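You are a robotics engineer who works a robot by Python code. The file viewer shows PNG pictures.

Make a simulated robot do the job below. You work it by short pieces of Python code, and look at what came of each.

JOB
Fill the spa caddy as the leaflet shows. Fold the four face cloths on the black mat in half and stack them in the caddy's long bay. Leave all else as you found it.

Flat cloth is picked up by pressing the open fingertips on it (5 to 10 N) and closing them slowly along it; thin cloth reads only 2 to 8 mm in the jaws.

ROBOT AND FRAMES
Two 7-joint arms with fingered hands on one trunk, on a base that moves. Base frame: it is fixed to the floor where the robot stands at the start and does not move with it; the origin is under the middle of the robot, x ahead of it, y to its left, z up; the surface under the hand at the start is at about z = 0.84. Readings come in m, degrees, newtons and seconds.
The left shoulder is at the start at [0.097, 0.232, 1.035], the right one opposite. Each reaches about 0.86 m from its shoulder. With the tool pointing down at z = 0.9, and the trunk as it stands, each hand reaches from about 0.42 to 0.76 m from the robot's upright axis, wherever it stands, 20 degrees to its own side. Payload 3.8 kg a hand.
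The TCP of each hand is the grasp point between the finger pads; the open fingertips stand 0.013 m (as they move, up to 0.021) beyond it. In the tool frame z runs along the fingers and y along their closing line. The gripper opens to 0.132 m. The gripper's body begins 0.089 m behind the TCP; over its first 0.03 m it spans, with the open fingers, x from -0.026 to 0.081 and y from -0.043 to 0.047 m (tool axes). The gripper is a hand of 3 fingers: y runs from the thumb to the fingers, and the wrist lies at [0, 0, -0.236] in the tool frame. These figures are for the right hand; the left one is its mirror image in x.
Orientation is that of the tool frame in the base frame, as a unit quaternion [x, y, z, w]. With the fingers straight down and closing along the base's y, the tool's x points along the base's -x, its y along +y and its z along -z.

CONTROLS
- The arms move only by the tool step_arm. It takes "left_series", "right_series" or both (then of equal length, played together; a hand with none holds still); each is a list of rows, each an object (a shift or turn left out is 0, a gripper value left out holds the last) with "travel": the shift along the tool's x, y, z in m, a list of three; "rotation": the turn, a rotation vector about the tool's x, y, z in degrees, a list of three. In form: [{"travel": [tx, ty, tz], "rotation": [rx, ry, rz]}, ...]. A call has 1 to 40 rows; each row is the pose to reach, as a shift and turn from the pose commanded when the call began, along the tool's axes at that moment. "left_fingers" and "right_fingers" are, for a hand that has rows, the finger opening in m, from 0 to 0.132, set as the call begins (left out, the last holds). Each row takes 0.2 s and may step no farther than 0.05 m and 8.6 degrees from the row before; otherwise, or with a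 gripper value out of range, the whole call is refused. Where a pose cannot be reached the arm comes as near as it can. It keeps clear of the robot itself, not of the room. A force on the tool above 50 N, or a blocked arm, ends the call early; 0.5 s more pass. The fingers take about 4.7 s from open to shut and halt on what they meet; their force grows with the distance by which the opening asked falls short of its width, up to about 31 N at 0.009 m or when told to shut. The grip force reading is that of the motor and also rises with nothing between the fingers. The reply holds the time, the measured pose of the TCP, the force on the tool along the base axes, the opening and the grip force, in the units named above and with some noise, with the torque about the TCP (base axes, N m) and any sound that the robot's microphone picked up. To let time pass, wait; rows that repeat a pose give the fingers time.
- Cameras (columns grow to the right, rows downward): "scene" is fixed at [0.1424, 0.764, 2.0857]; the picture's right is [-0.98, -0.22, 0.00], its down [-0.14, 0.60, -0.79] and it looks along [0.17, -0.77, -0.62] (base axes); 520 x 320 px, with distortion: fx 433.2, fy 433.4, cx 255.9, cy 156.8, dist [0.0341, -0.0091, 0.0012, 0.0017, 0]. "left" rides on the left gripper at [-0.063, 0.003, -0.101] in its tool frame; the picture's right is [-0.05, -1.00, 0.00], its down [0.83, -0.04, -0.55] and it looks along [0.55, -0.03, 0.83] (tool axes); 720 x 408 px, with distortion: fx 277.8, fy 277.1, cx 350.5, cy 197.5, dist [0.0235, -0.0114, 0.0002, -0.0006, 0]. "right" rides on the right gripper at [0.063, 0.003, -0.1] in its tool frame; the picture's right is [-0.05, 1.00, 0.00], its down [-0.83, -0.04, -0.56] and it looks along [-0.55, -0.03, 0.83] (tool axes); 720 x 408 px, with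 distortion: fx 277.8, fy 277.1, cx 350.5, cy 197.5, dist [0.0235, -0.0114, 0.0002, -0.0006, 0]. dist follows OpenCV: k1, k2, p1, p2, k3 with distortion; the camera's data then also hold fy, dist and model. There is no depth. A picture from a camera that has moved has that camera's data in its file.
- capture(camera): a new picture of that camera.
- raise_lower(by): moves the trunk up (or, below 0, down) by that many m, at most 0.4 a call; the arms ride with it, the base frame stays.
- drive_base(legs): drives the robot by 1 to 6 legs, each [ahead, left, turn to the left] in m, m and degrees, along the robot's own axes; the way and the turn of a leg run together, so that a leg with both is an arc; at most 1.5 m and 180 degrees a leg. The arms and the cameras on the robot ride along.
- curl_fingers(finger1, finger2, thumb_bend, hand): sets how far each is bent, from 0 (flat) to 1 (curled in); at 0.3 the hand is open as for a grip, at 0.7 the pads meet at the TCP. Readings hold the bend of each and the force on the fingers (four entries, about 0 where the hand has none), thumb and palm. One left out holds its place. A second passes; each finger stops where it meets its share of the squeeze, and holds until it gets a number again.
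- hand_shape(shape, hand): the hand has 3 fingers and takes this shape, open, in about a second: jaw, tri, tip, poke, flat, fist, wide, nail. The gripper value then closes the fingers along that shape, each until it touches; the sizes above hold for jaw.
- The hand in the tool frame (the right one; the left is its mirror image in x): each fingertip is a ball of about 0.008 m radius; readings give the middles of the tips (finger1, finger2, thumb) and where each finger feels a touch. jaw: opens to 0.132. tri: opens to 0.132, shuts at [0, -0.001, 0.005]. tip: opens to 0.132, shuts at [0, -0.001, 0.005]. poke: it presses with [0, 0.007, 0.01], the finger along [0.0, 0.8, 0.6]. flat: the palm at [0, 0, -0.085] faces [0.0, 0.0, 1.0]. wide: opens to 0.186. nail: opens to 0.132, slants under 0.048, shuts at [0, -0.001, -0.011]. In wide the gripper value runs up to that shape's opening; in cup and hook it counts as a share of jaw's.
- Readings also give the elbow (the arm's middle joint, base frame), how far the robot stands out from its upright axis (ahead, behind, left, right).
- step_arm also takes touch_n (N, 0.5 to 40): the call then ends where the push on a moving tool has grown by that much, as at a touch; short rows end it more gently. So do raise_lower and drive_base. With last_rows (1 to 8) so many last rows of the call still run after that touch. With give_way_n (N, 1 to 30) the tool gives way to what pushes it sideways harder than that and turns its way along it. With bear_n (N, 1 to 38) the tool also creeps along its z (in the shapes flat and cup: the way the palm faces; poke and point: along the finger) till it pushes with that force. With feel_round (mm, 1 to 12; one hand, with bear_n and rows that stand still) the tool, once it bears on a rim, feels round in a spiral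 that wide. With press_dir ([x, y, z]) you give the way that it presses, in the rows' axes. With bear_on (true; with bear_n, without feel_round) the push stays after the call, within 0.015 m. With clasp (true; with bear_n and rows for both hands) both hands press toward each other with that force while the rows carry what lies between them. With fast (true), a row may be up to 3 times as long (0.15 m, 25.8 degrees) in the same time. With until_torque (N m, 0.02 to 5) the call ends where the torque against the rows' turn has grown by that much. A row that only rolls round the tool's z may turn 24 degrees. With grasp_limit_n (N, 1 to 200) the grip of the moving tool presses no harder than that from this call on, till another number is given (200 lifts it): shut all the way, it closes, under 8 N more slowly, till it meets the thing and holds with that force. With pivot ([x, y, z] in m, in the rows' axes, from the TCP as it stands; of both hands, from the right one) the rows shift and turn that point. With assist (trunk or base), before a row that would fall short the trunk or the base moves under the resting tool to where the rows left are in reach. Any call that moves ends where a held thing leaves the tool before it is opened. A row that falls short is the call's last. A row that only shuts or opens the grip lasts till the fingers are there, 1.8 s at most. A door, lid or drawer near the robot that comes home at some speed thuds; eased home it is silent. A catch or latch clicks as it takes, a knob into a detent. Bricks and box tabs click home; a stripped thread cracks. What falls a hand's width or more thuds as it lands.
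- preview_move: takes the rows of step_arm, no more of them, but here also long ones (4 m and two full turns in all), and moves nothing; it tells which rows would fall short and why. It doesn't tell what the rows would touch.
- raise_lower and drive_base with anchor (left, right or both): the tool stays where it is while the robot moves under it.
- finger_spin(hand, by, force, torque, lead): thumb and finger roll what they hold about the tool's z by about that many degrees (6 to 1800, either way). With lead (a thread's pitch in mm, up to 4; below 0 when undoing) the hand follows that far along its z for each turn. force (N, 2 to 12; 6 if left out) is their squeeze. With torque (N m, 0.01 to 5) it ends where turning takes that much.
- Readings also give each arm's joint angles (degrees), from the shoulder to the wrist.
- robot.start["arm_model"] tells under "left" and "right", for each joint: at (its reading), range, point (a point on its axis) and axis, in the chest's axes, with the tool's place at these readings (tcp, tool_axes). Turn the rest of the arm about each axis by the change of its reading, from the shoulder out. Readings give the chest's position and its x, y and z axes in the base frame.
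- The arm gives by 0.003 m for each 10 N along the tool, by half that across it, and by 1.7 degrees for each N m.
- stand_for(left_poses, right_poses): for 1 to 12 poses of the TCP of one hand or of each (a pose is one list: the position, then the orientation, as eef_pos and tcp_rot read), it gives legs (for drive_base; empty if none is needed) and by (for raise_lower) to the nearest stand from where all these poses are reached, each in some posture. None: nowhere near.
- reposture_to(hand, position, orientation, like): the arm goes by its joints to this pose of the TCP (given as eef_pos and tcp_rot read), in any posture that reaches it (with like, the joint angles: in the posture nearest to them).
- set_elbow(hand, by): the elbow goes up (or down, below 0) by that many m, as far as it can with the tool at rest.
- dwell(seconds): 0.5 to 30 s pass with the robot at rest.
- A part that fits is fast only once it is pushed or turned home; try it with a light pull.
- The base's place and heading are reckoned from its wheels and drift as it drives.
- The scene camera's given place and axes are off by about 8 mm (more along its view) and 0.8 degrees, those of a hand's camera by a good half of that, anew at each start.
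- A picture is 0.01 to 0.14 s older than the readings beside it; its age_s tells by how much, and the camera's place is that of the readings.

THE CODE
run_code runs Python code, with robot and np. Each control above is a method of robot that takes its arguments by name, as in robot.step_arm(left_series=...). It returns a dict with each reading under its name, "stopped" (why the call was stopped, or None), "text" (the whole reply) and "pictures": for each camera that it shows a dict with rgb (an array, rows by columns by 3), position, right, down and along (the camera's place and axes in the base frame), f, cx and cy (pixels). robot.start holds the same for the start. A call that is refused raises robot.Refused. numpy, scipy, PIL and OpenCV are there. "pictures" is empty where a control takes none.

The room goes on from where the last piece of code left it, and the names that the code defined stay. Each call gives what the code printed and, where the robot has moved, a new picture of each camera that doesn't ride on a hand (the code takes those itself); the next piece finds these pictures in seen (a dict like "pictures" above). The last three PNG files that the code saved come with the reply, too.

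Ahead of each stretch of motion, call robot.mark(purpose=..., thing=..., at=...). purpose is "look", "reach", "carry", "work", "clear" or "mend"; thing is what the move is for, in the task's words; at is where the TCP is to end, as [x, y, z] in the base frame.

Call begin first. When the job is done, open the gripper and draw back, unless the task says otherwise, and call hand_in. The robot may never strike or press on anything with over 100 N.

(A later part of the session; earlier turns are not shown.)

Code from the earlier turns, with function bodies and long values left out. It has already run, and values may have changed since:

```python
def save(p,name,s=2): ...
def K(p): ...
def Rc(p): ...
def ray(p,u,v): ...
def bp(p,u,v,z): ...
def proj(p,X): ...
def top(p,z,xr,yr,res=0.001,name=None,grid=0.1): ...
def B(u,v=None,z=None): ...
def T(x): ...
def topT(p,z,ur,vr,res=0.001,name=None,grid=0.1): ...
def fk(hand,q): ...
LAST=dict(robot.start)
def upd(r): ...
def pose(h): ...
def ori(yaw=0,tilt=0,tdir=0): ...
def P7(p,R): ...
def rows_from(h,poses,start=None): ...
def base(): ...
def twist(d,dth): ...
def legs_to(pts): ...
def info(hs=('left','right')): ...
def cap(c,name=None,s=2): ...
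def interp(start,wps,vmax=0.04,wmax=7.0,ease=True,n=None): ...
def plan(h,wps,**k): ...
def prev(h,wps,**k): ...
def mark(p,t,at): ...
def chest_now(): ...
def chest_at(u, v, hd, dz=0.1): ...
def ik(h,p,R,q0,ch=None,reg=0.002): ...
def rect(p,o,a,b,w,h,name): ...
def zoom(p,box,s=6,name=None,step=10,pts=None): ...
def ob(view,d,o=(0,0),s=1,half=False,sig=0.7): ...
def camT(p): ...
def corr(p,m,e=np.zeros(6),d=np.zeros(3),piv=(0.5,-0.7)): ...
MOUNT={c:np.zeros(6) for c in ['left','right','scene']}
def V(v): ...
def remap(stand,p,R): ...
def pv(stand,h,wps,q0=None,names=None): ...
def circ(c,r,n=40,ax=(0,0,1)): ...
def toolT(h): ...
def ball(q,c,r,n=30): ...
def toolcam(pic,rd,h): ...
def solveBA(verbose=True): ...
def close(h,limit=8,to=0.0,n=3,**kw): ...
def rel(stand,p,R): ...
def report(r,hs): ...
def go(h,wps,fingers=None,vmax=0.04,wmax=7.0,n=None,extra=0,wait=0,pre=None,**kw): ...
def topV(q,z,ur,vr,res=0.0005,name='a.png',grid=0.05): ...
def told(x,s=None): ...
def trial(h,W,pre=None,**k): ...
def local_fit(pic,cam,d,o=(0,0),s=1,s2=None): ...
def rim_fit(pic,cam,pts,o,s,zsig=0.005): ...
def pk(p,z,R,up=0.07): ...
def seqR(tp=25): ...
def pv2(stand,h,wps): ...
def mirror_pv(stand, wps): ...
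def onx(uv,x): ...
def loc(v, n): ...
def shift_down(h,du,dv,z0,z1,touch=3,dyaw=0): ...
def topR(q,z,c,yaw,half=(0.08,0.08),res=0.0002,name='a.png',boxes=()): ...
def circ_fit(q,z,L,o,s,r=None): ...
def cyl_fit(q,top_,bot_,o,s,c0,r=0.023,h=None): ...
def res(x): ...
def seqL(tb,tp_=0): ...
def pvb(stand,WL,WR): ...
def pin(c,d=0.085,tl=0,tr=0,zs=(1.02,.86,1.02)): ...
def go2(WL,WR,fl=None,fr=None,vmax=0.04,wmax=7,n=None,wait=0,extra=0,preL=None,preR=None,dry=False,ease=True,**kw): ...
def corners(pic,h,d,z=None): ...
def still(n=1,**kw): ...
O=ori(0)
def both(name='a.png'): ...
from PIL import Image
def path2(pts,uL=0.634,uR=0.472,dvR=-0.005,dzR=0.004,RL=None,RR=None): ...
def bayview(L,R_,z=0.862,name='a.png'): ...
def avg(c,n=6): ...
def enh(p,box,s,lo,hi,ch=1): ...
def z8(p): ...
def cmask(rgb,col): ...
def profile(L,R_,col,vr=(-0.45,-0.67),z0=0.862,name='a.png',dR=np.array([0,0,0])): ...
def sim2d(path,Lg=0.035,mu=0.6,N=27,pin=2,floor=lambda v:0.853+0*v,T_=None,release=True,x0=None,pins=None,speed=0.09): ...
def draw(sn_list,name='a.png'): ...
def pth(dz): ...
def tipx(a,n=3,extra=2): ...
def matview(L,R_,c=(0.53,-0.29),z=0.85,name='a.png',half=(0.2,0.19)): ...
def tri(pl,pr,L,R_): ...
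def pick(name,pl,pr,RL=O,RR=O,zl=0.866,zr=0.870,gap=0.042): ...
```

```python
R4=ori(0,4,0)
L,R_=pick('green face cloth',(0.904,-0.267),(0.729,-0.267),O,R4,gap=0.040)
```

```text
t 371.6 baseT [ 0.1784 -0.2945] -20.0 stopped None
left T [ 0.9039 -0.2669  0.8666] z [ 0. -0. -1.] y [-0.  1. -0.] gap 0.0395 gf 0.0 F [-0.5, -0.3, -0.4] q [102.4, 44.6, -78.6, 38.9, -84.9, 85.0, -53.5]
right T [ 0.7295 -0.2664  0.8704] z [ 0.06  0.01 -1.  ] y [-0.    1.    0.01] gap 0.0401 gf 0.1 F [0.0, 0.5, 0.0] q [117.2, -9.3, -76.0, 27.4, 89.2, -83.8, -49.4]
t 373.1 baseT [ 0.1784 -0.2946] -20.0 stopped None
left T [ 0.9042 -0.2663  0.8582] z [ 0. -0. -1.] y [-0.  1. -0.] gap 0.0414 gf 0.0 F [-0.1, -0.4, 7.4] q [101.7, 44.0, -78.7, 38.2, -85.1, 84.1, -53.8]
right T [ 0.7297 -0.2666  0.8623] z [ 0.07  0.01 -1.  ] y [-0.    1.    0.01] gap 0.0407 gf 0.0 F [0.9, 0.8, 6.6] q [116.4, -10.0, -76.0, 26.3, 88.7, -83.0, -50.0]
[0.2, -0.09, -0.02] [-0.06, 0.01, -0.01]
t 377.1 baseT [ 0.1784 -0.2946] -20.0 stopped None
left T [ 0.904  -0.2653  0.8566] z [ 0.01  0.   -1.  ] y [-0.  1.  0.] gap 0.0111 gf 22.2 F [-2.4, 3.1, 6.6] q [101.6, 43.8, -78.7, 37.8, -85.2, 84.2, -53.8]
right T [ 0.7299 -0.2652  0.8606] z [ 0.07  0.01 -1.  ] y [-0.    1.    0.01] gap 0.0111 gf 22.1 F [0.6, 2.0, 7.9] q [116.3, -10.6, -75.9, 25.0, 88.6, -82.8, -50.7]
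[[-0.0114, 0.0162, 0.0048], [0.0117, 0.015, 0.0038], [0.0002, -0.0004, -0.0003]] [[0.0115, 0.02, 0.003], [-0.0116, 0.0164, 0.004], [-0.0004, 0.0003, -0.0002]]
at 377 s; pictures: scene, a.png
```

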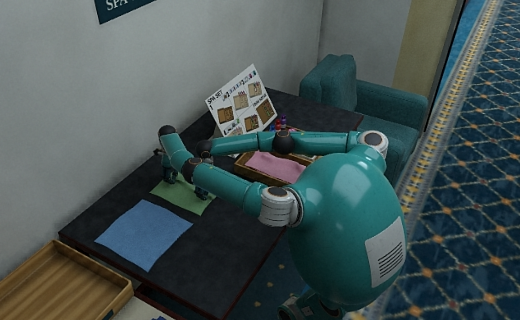

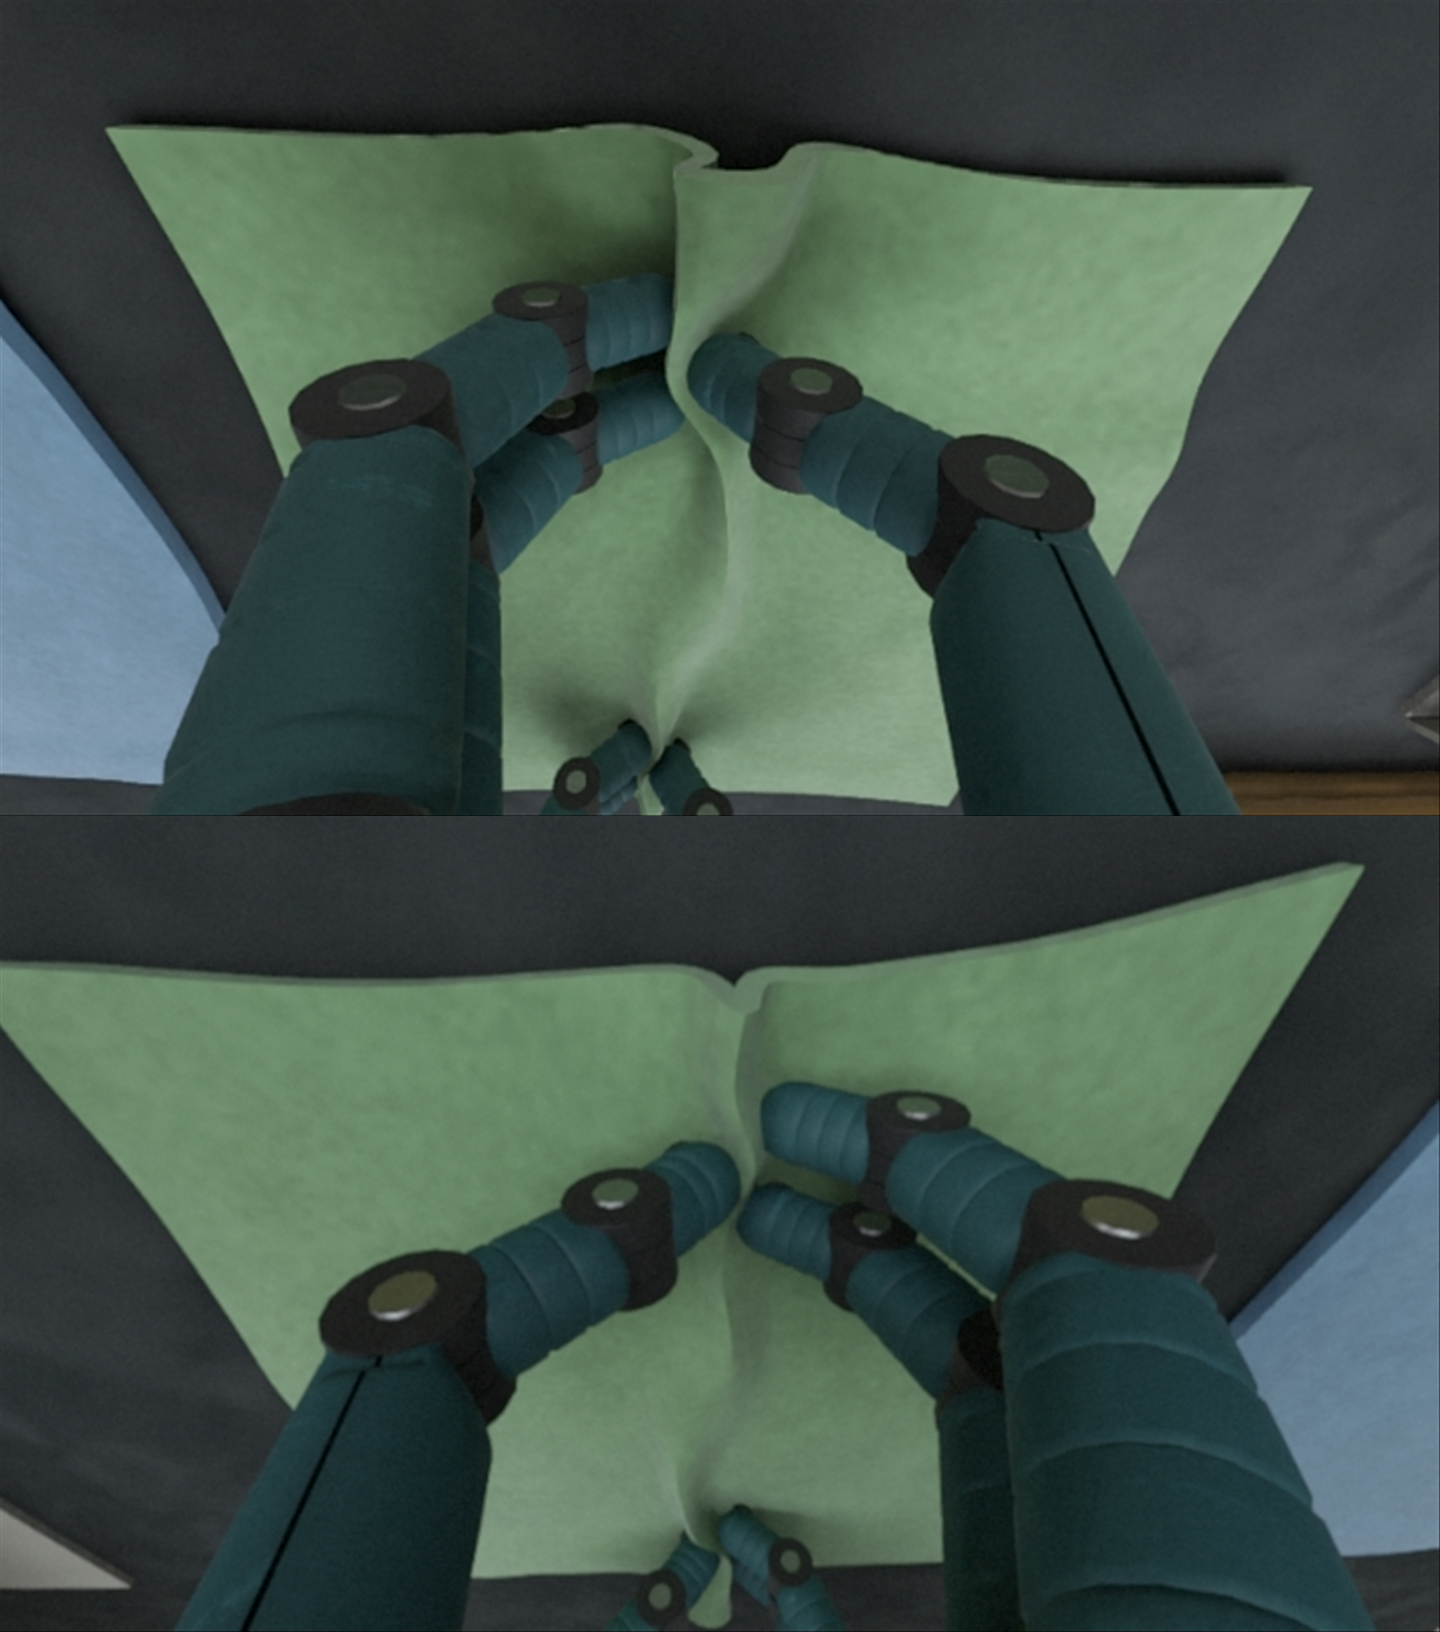

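```python
WL=[((0.904,-0.267,0.92),O),((0.895,-0.270,0.98),O),((0.86,-0.283,1.022),O),((0.745,-0.319,1.035),O)]
WR=[((0.729,-0.267,0.924),R4),((0.720,-0.271,0.984),R4),((0.685,-0.286,1.026),ori(0,2,0)),((0.571,-0.324,1.039),O)]
t=go2(WL,WR,vmax=0.022,dry=True); print(t.split('\n')[0])
if 'would fall short' not in t:
    mark('work','green face cloth',(0.745,-0.319,1.035))
    r=go2(WL,WR,vmax=0.022)
    L,R_=both('a.png')
```

```text
every row is in reach
t 380.7 baseT [ 0.1784 -0.2946] -20.0 stopped None
left T [ 0.7455 -0.319   1.0316] z [ 0. -0. -1.] y [ 0.01  1.   -0.  ] gap 0.0084 gf 22.5 F [-0.6, -0.4, -0.6] q [115.2, 60.2, -72.4, 86.0, -76.9, 98.7, -17.4]
right T [ 0.5713 -0.3233  1.0367] z [-0.   -0.01 -1.  ] y [ 0.    1.   -0.01] gap 0.0101 gf 22.1 F [0.0, 0.2, 0.0] q [122.8, 22.4, -64.3, 89.1, 102.5, -100.9, -14.4]
at 381 s; pictures: scene, a.png
```

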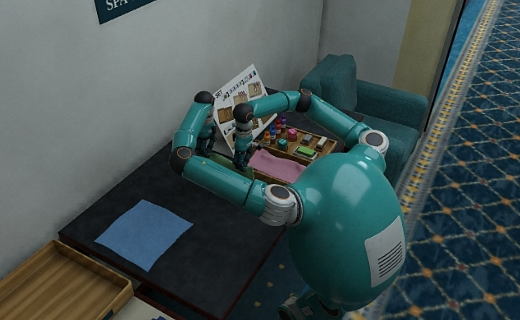

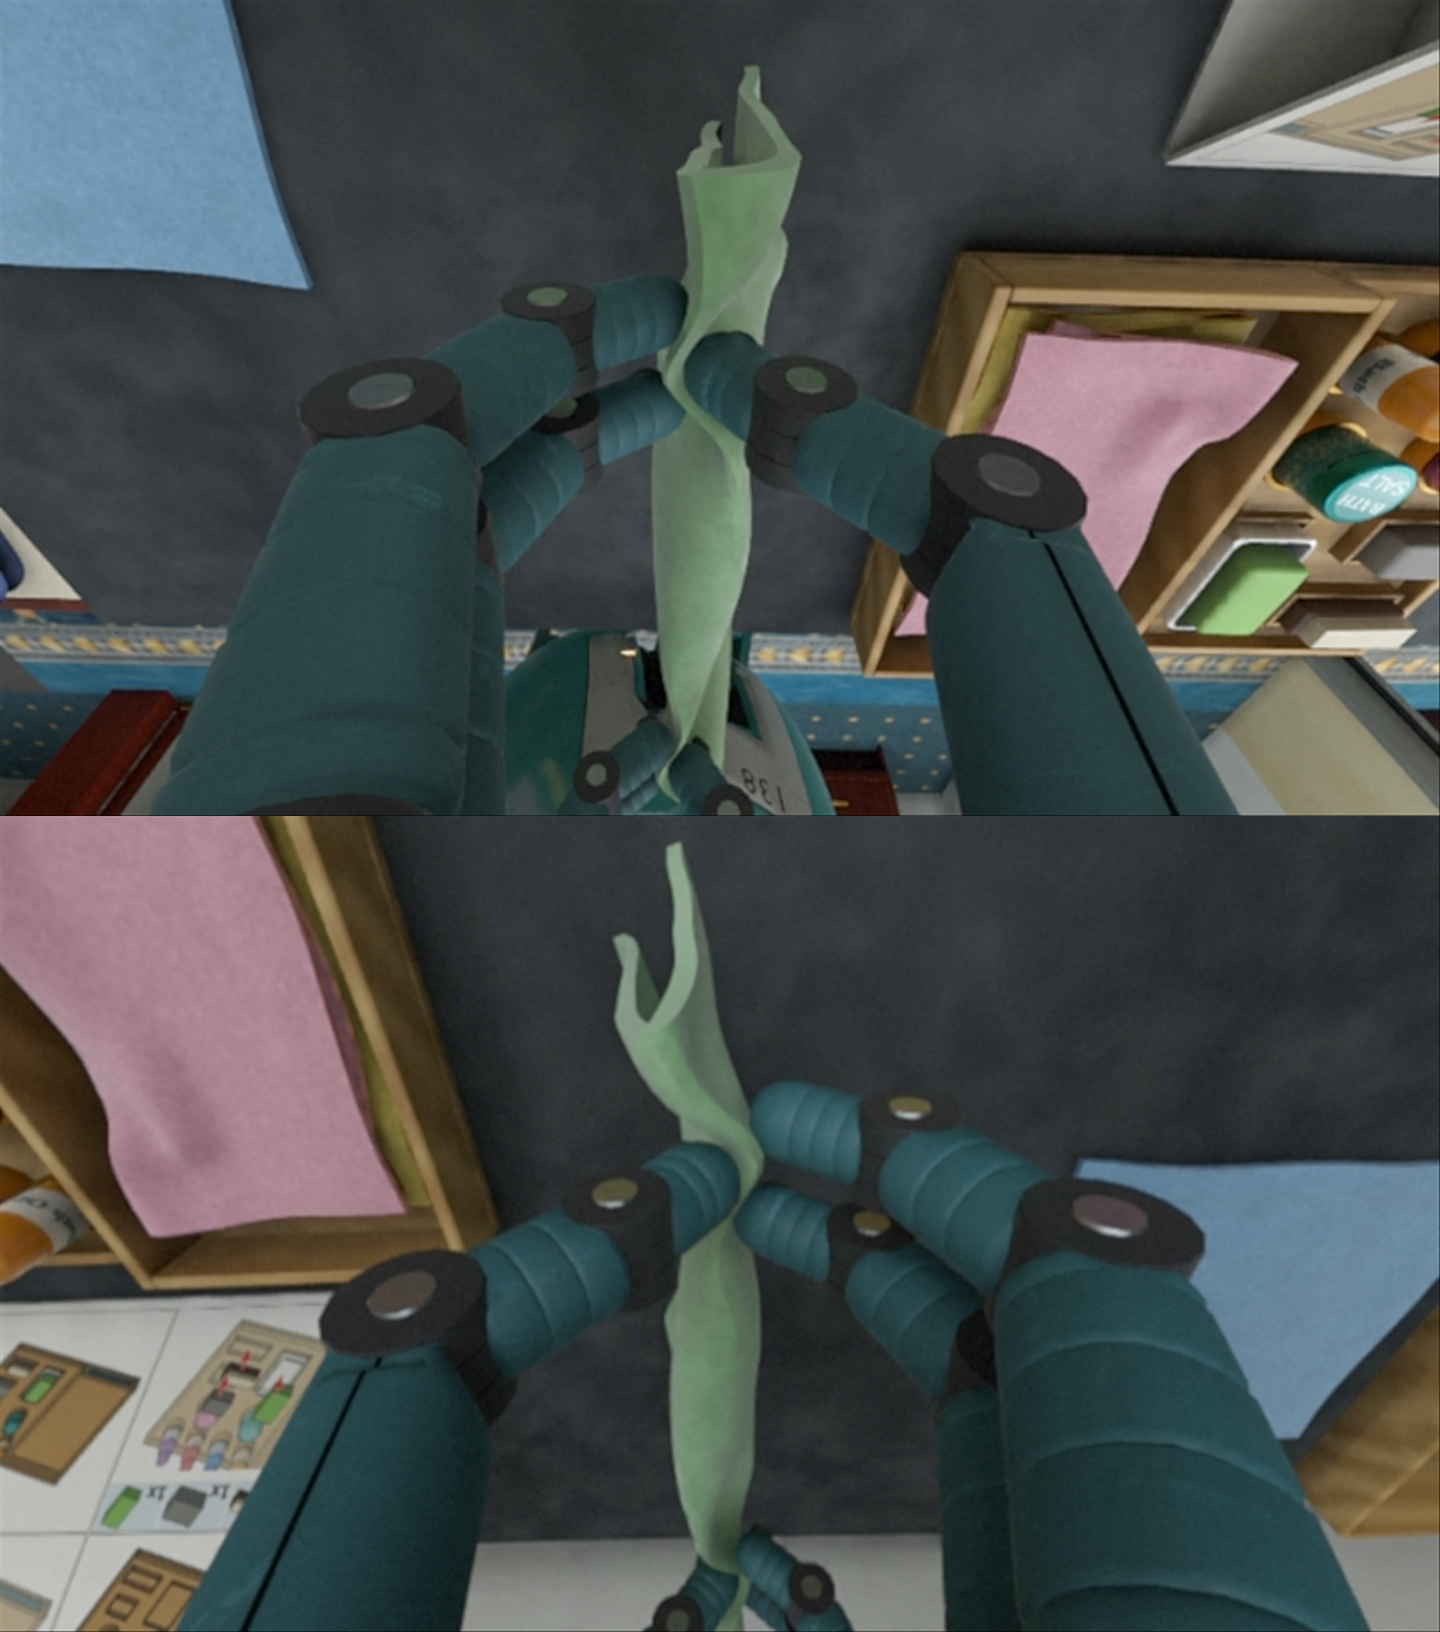

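```python
mark('carry','green face cloth',(0.64,-0.603,0.913))
r=upd(robot.drive_base(legs=legs_to([(0.076,-0.381,-20)]))); report(r,['left','right'])
L,R_=both('a.png')
```

```text
t 383.0 baseT [ 0.0738 -0.3809] -20.2 stopped None
left T [ 0.6413 -0.4075  1.0318] z [-0. -0. -1.] y [ 0.01  1.   -0.  ] gap 0.0084 gf 21.7 F [-1.0, -0.2, -0.7] q [115.1, 60.1, -72.5, 85.8, -76.9, 98.7, -17.5]
right T [ 0.4673 -0.4122  1.0365] z [ 0. -0. -1.] y [ 0.  1. -0.] gap 0.0101 gf 22.2 F [0.1, 0.6, -0.1] q [122.7, 22.6, -64.3, 89.4, 102.3, -100.6, -14.3]
at 384 s; pictures: scene, a.png
```

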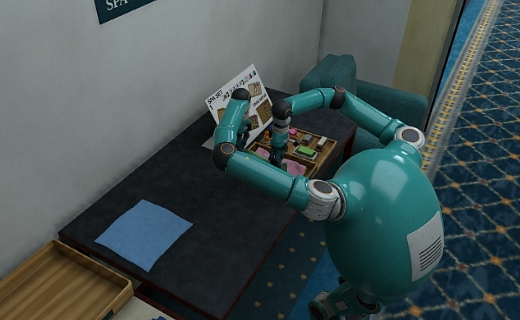

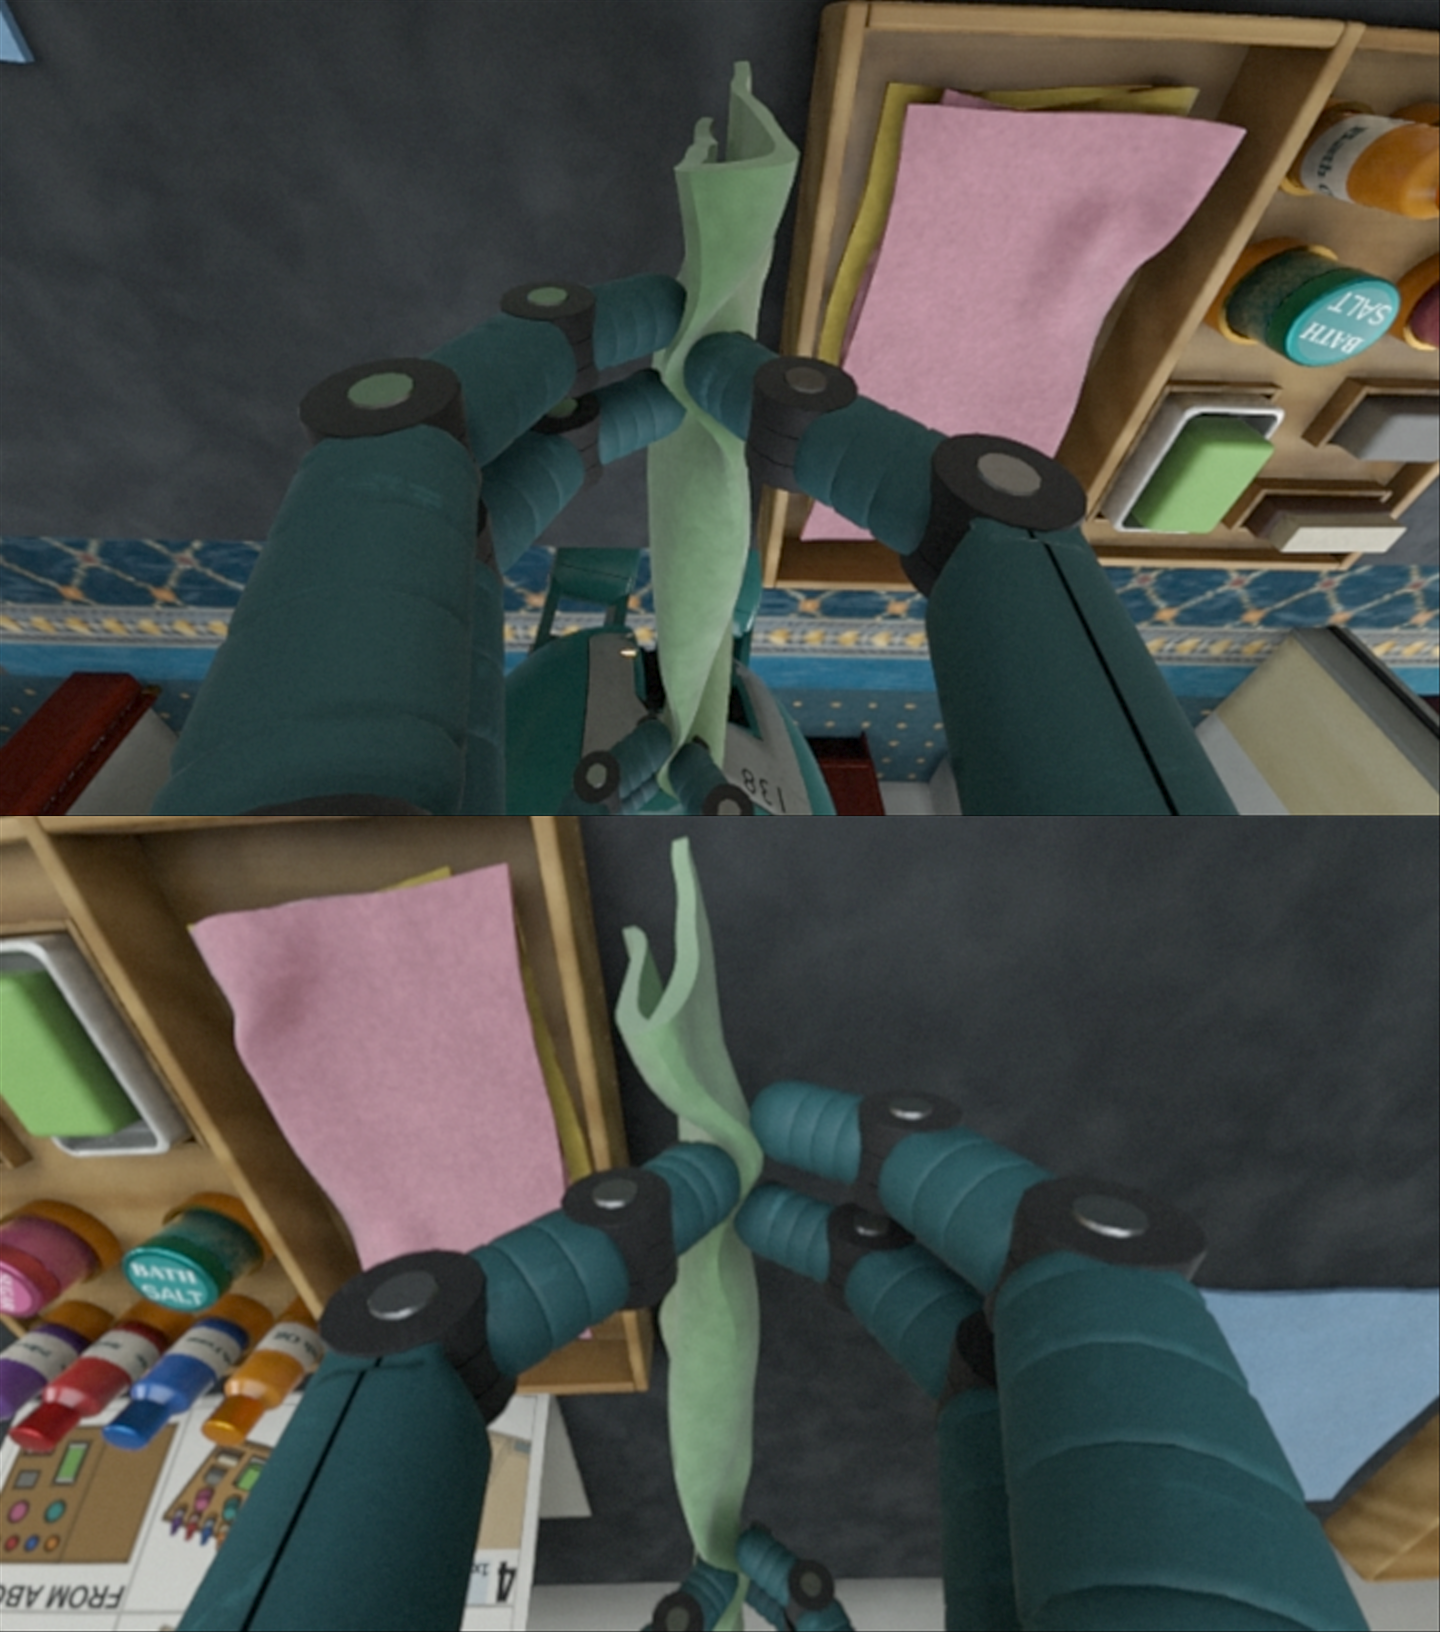

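```python
bayview(L,R_,z=0.891,name='a.png')
```

```text
at 384 s; pictures: a.png
```

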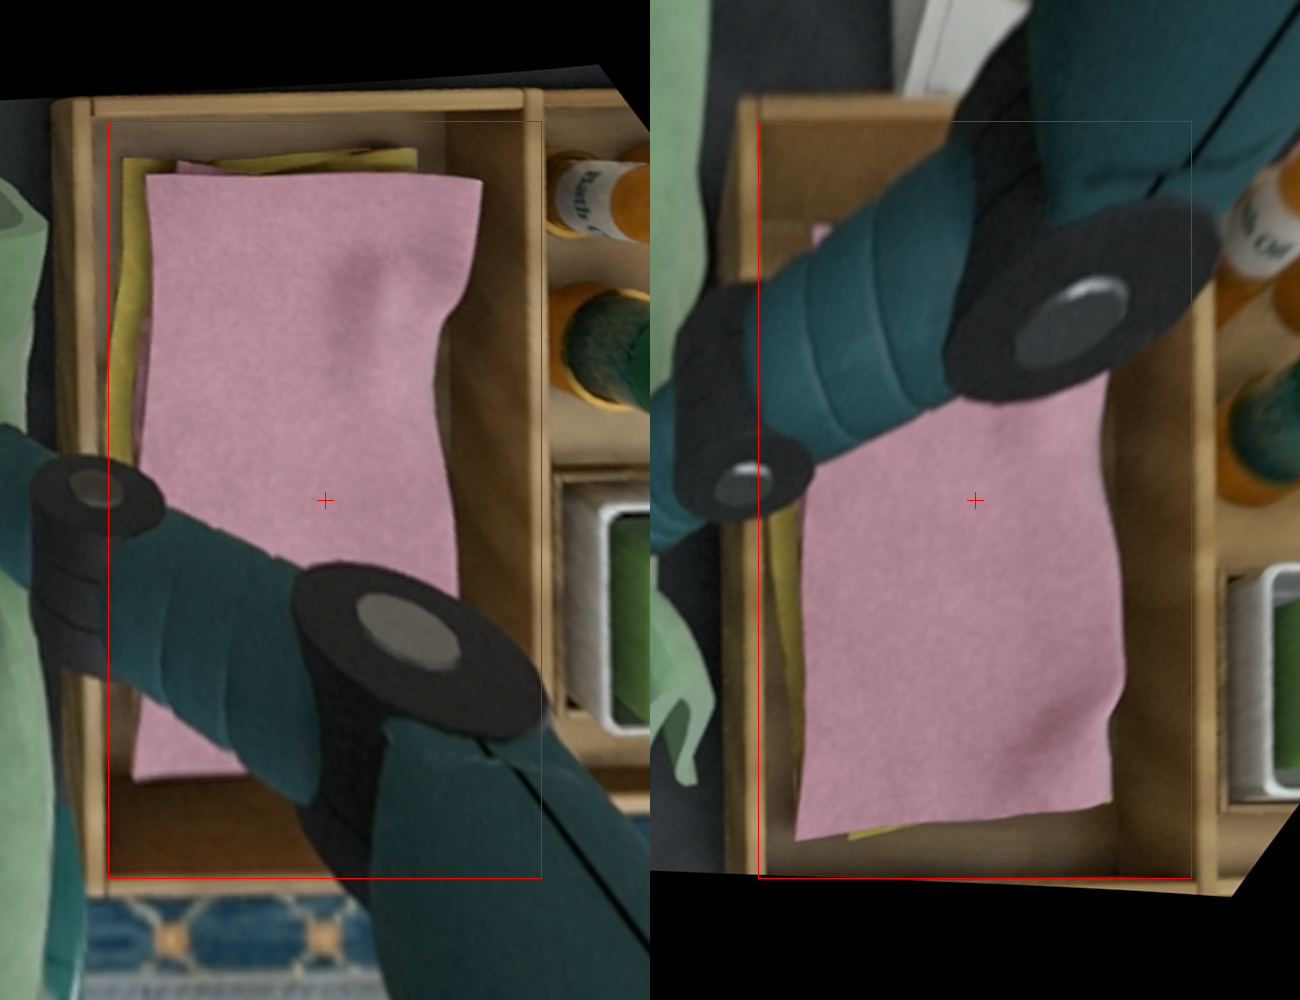

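```python
WL,WR=path2([(-0.44,0.995),(-0.50,0.964),(-0.568,0.936)],uL=0.641,uR=0.467)
r=go2(WL,WR,vmax=0.016)
L,R_=both('a.png'); bayview(L,R_,z=0.895,name='b.png')
```

```text
t 389.3 baseT [ 0.0739 -0.3808] -20.2 stopped None
left T [ 0.6418 -0.5675  0.9353] z [-0. -0. -1.] y [ 0.01  1.   -0.  ] gap 0.0084 gf 21.9 F [-0.5, -0.1, -1.1] q [113.4, 30.7, -76.8, 58.8, -84.2, 91.0, -17.8]
right T [ 0.4682 -0.5718  0.9395] z [ 0.   -0.01 -1.  ] y [ 0.    1.   -0.01] gap 0.0101 gf 22.0 F [-0.3, 0.7, 0.1] q [105.8, 45.8, -67.6, 107.2, 94.1, -94.8, -25.3]
at 389 s; pictures: scene, a.png, b.png
```

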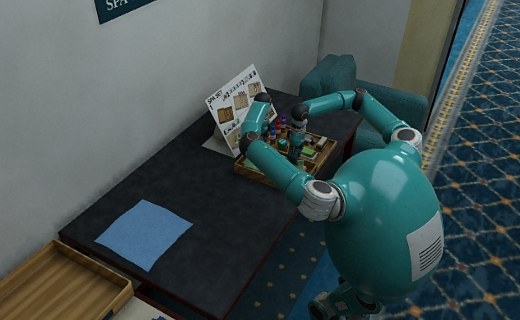

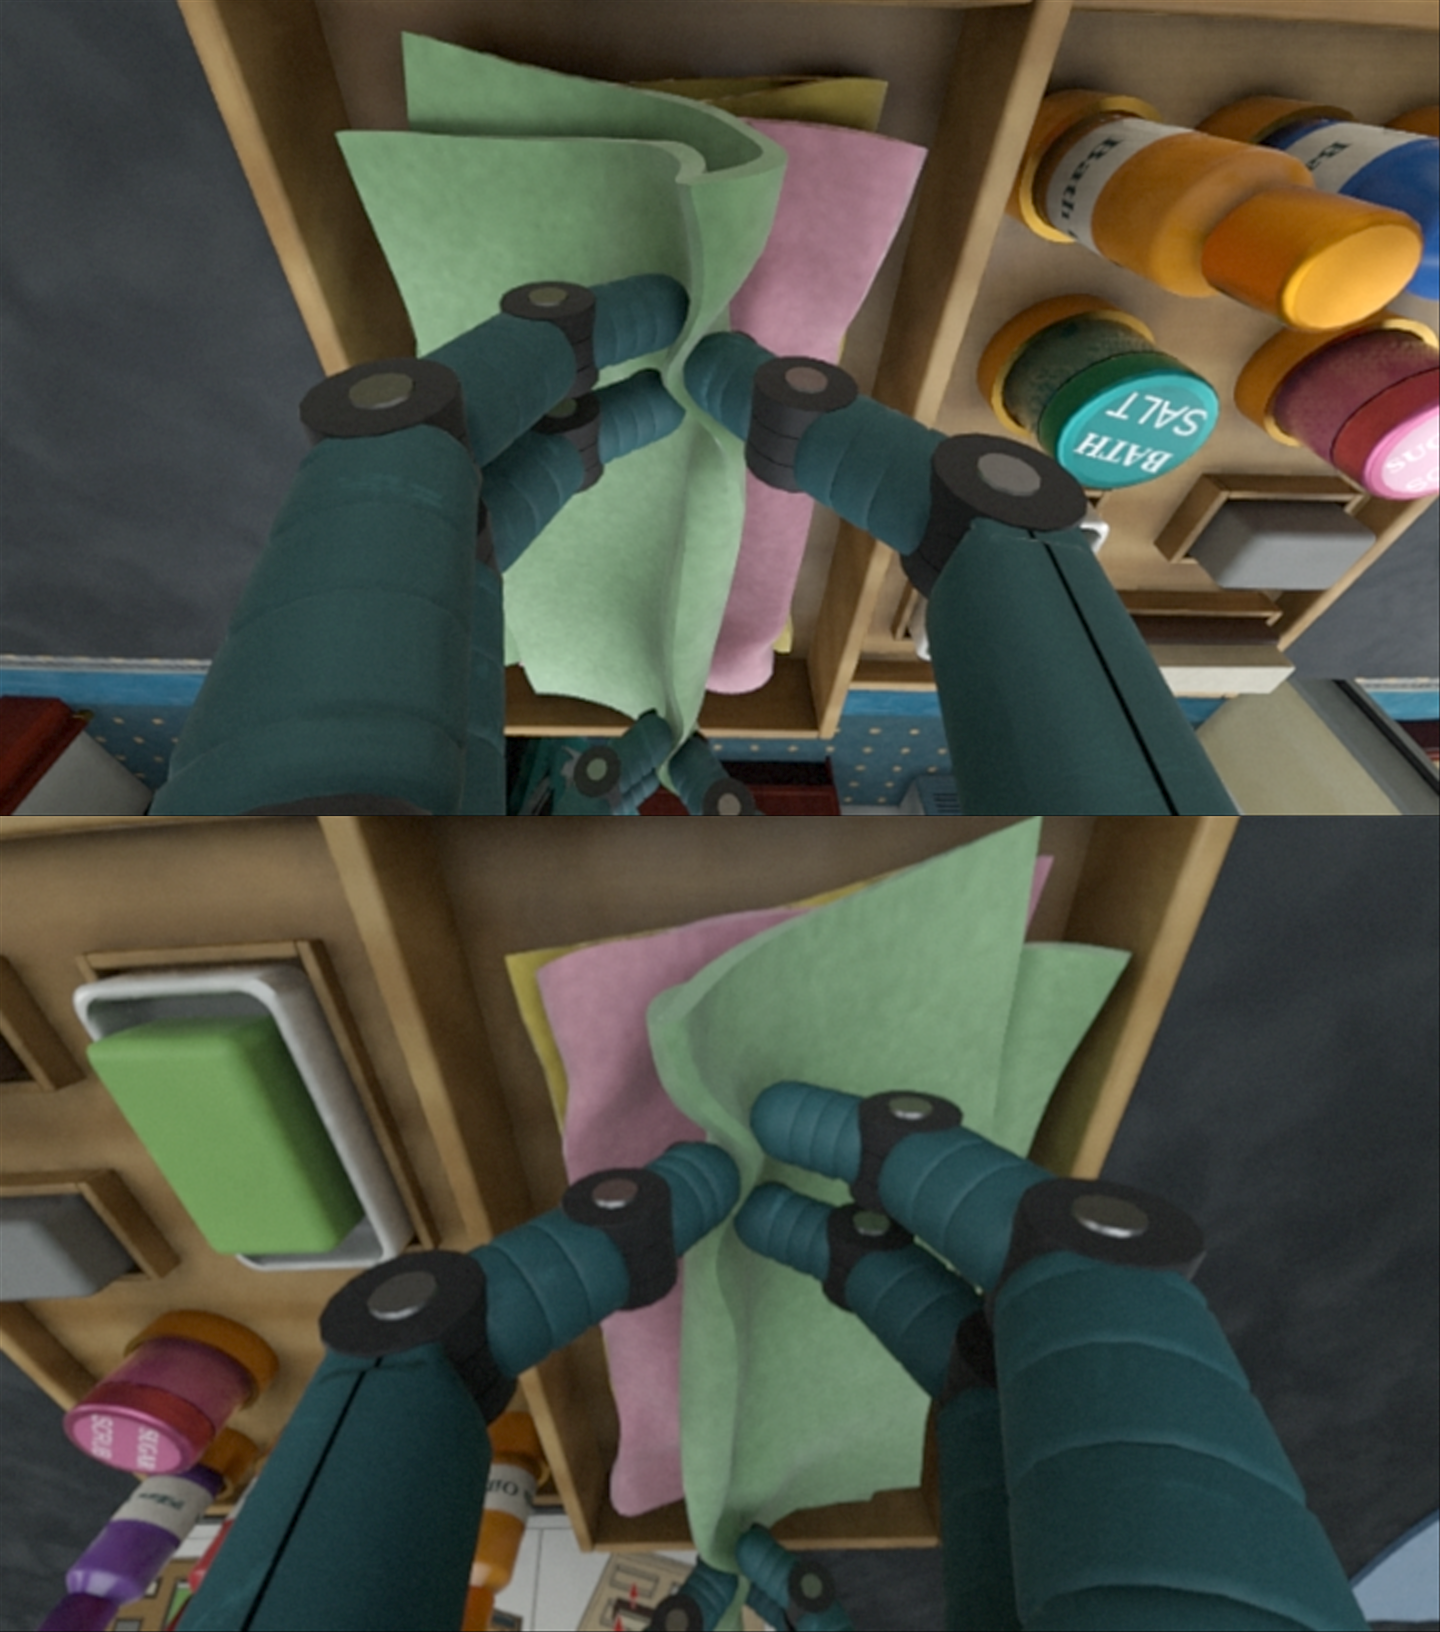

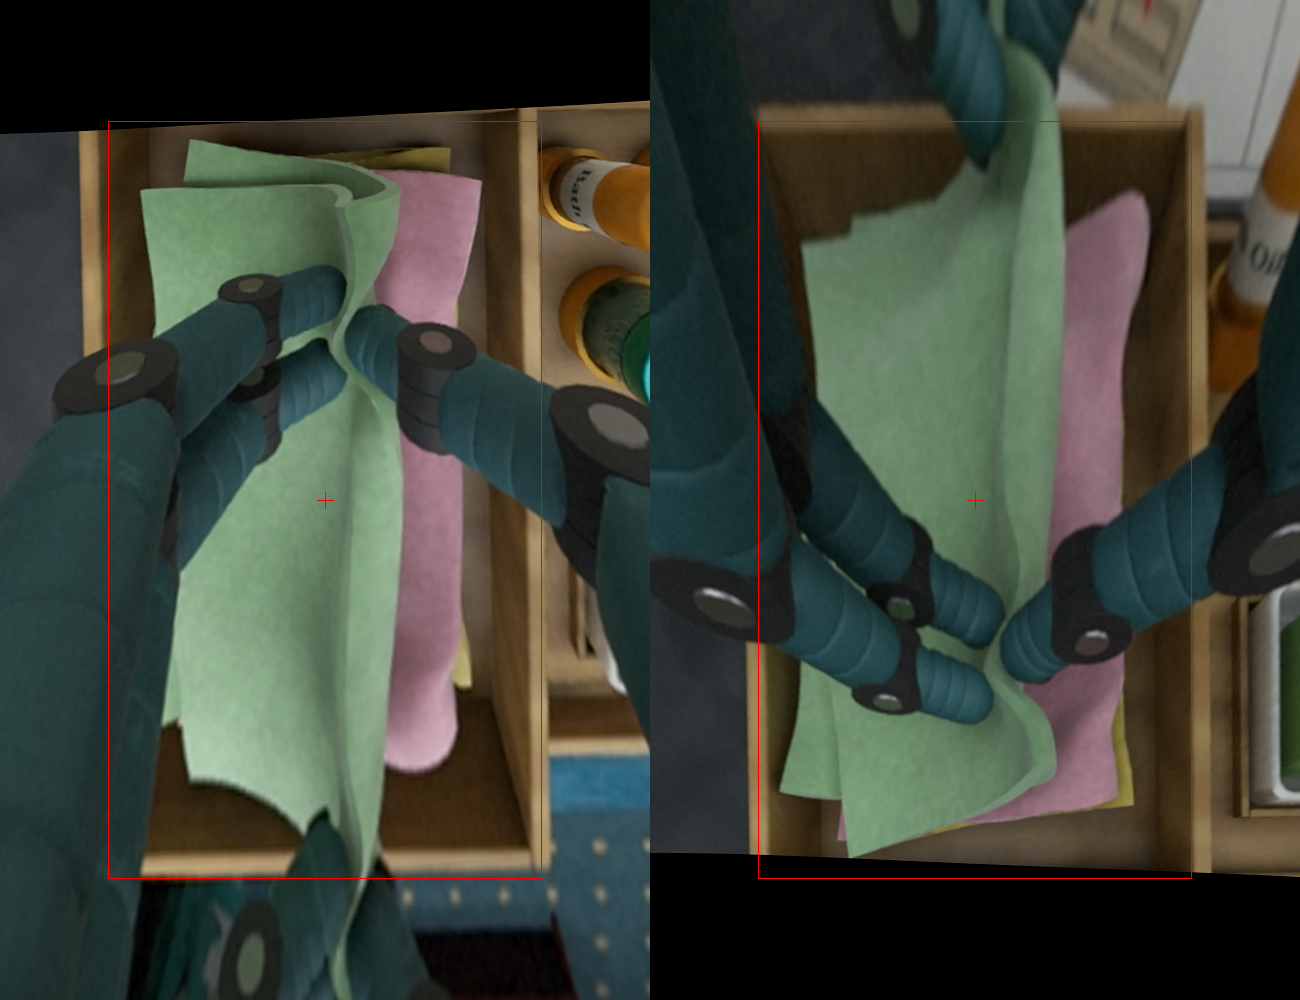

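```python
La=avg('left',4); Ra=avg('right',4)
a=np.array(zoom(La,(150,0,270,90),6)); b=np.array(zoom(Ra,(400,290,520,380),6))
c=np.array(zoom(Ra,(470,0,590,90),6)); d=np.array(zoom(La,(220,290,340,380),6))
Image.fromarray(np.vstack([np.hstack([a,b]),np.hstack([c,d])])).save('a.png')
```

```text
code11:7: RuntimeWarning: invalid value encountered in power
  im=(255*(im/255.)**0.75).astype(np.uint8)
code11:7: RuntimeWarning: invalid value encountered in cast
  im=(255*(im/255.)**0.75).astype(np.uint8)
at 389 s; pictures: a.png
```

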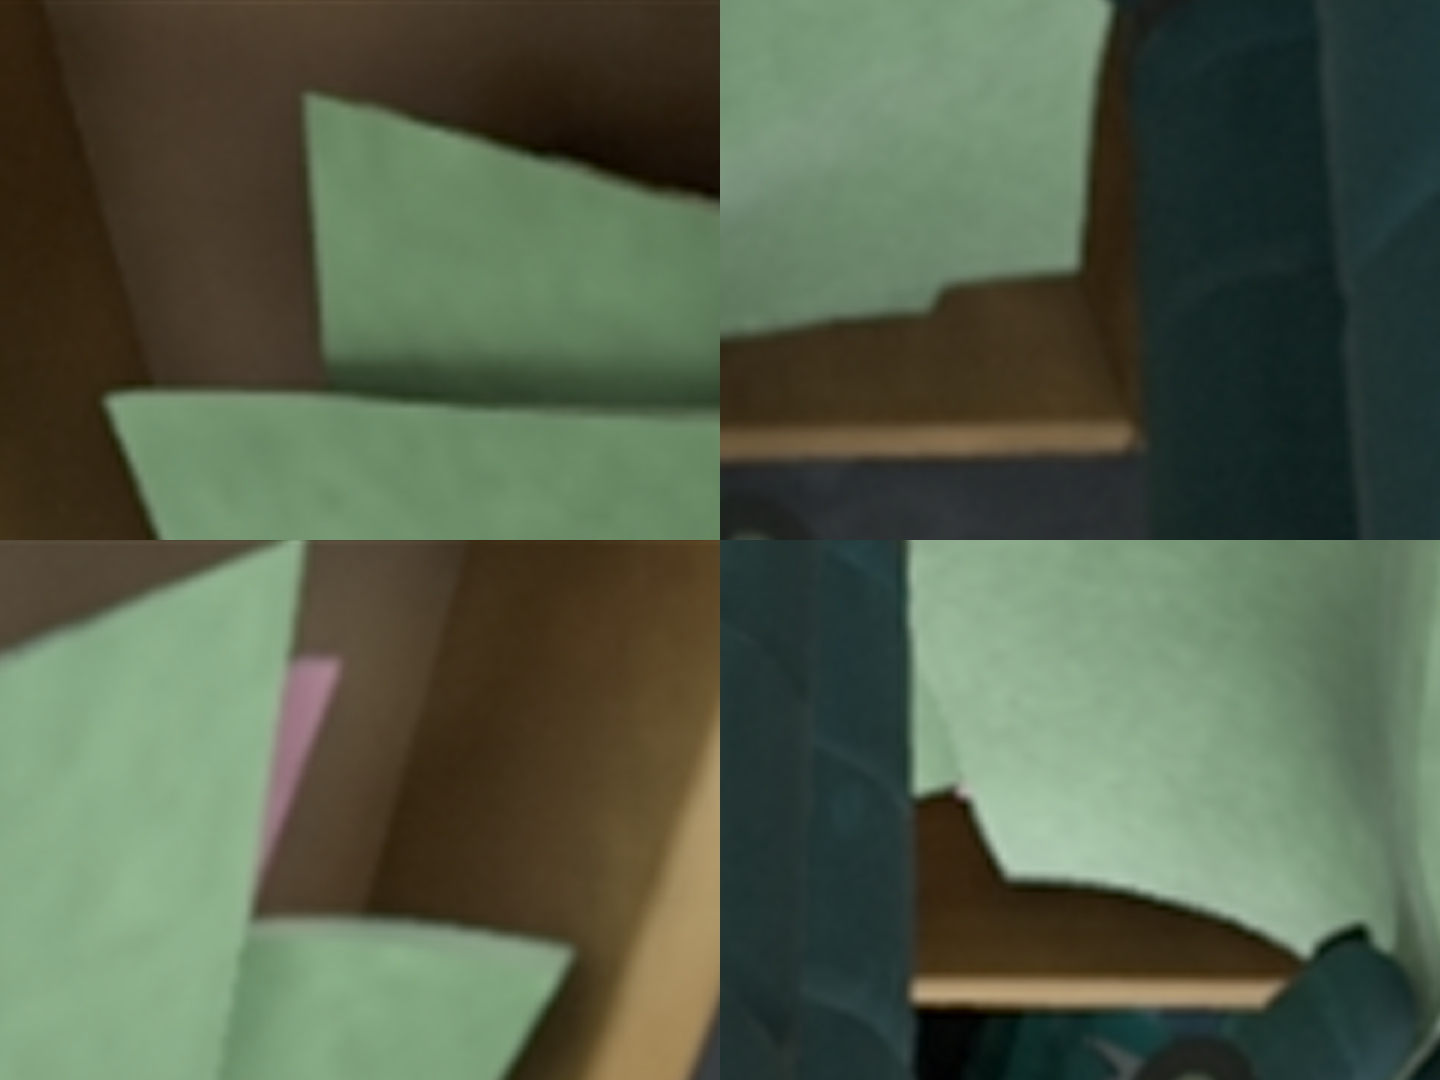

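```python
def P2(box,x,y,ox=0,oy=0,right=False):
    return (2*(box[0]+(x-ox)/6), 2*(box[1]+(y-oy)/6)+(816 if right else 0))
ft=tri(P2((150,0),105,399),P2((400,290),1080,270,720,0,True),La,Ra); print('far top',ft)
fb=tri(P2((150,0),305,94),P2((400,290),935,311,720,0,True),La,Ra); print('far bottom',fb)
nt=tri(P2((220,290),1005,880,720,540),P2((470,0),306,535,0,540,True),La,Ra); print('near top',nt)
qR=corr(Ra,MOUNT['right'])
for z in [0.872,0.878,0.885]: print('near bottom',bp(qR,470+574/6,(946-540)/6,z))
```

```text
far top (array([ 0.676 , -0.4736,  0.8863]), np.float64(0.002019730782478336))
far bottom (array([ 0.6976, -0.4924,  0.8809]), np.float64(0.0022955113067102003))
near top (array([ 0.4103, -0.4904,  0.878 ]), np.float64(0.001836054772442018))
near bottom [ 0.4415 -0.4558  0.872 ]
near bottom [ 0.4404 -0.46    0.878 ]
near bottom [ 0.439  -0.4648  0.885 ]
at 389 s; pictures: none, as the robot has not moved
```

```python
import linecache,re
ks=sorted([k for k in linecache.cache if re.fullmatch(r'code\d+',k)],key=lambda k:int(k[4:]))
mark('mend','green face cloth',(0.641,-0.59,0.912))
WL=[((0.641,-0.538,0.966),O),((0.641,-0.50,0.999),O),((0.641,-0.477,1.013),O)]
WR=[((0.4675,-0.541,0.974),O),((0.4675,-0.50,1.011),O),((0.4675,-0.471,1.027),O)]
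r=go2(WL,WR,vmax=0.016,extra=1)
La=avg('left',3); Ra=avg('right',3); L,R_=both('a.png'); bayview(L,R_,z=0.88,name='b.png')
```

```text
t 391.9 baseT [ 0.0739 -0.3809] -20.2 stopped None
left T [ 0.6404 -0.4766  1.0132] z [-0. -0. -1.] y [-0.  1. -0.] gap 0.0084 gf 22.1 F [-0.8, -0.6, -0.7] q [115.6, 48.3, -73.0, 76.5, -79.6, 97.7, -15.1]
right T [ 0.4676 -0.4713  1.028 ] z [-0.    0.01 -1.  ] y [-0.    1.    0.01] gap 0.0101 gf 22.3 F [-0.1, 0.3, 0.0] q [118.7, 32.3, -64.1, 97.1, 102.5, -100.0, -17.2]
at 394 s; pictures: scene, a.png, b.png
```

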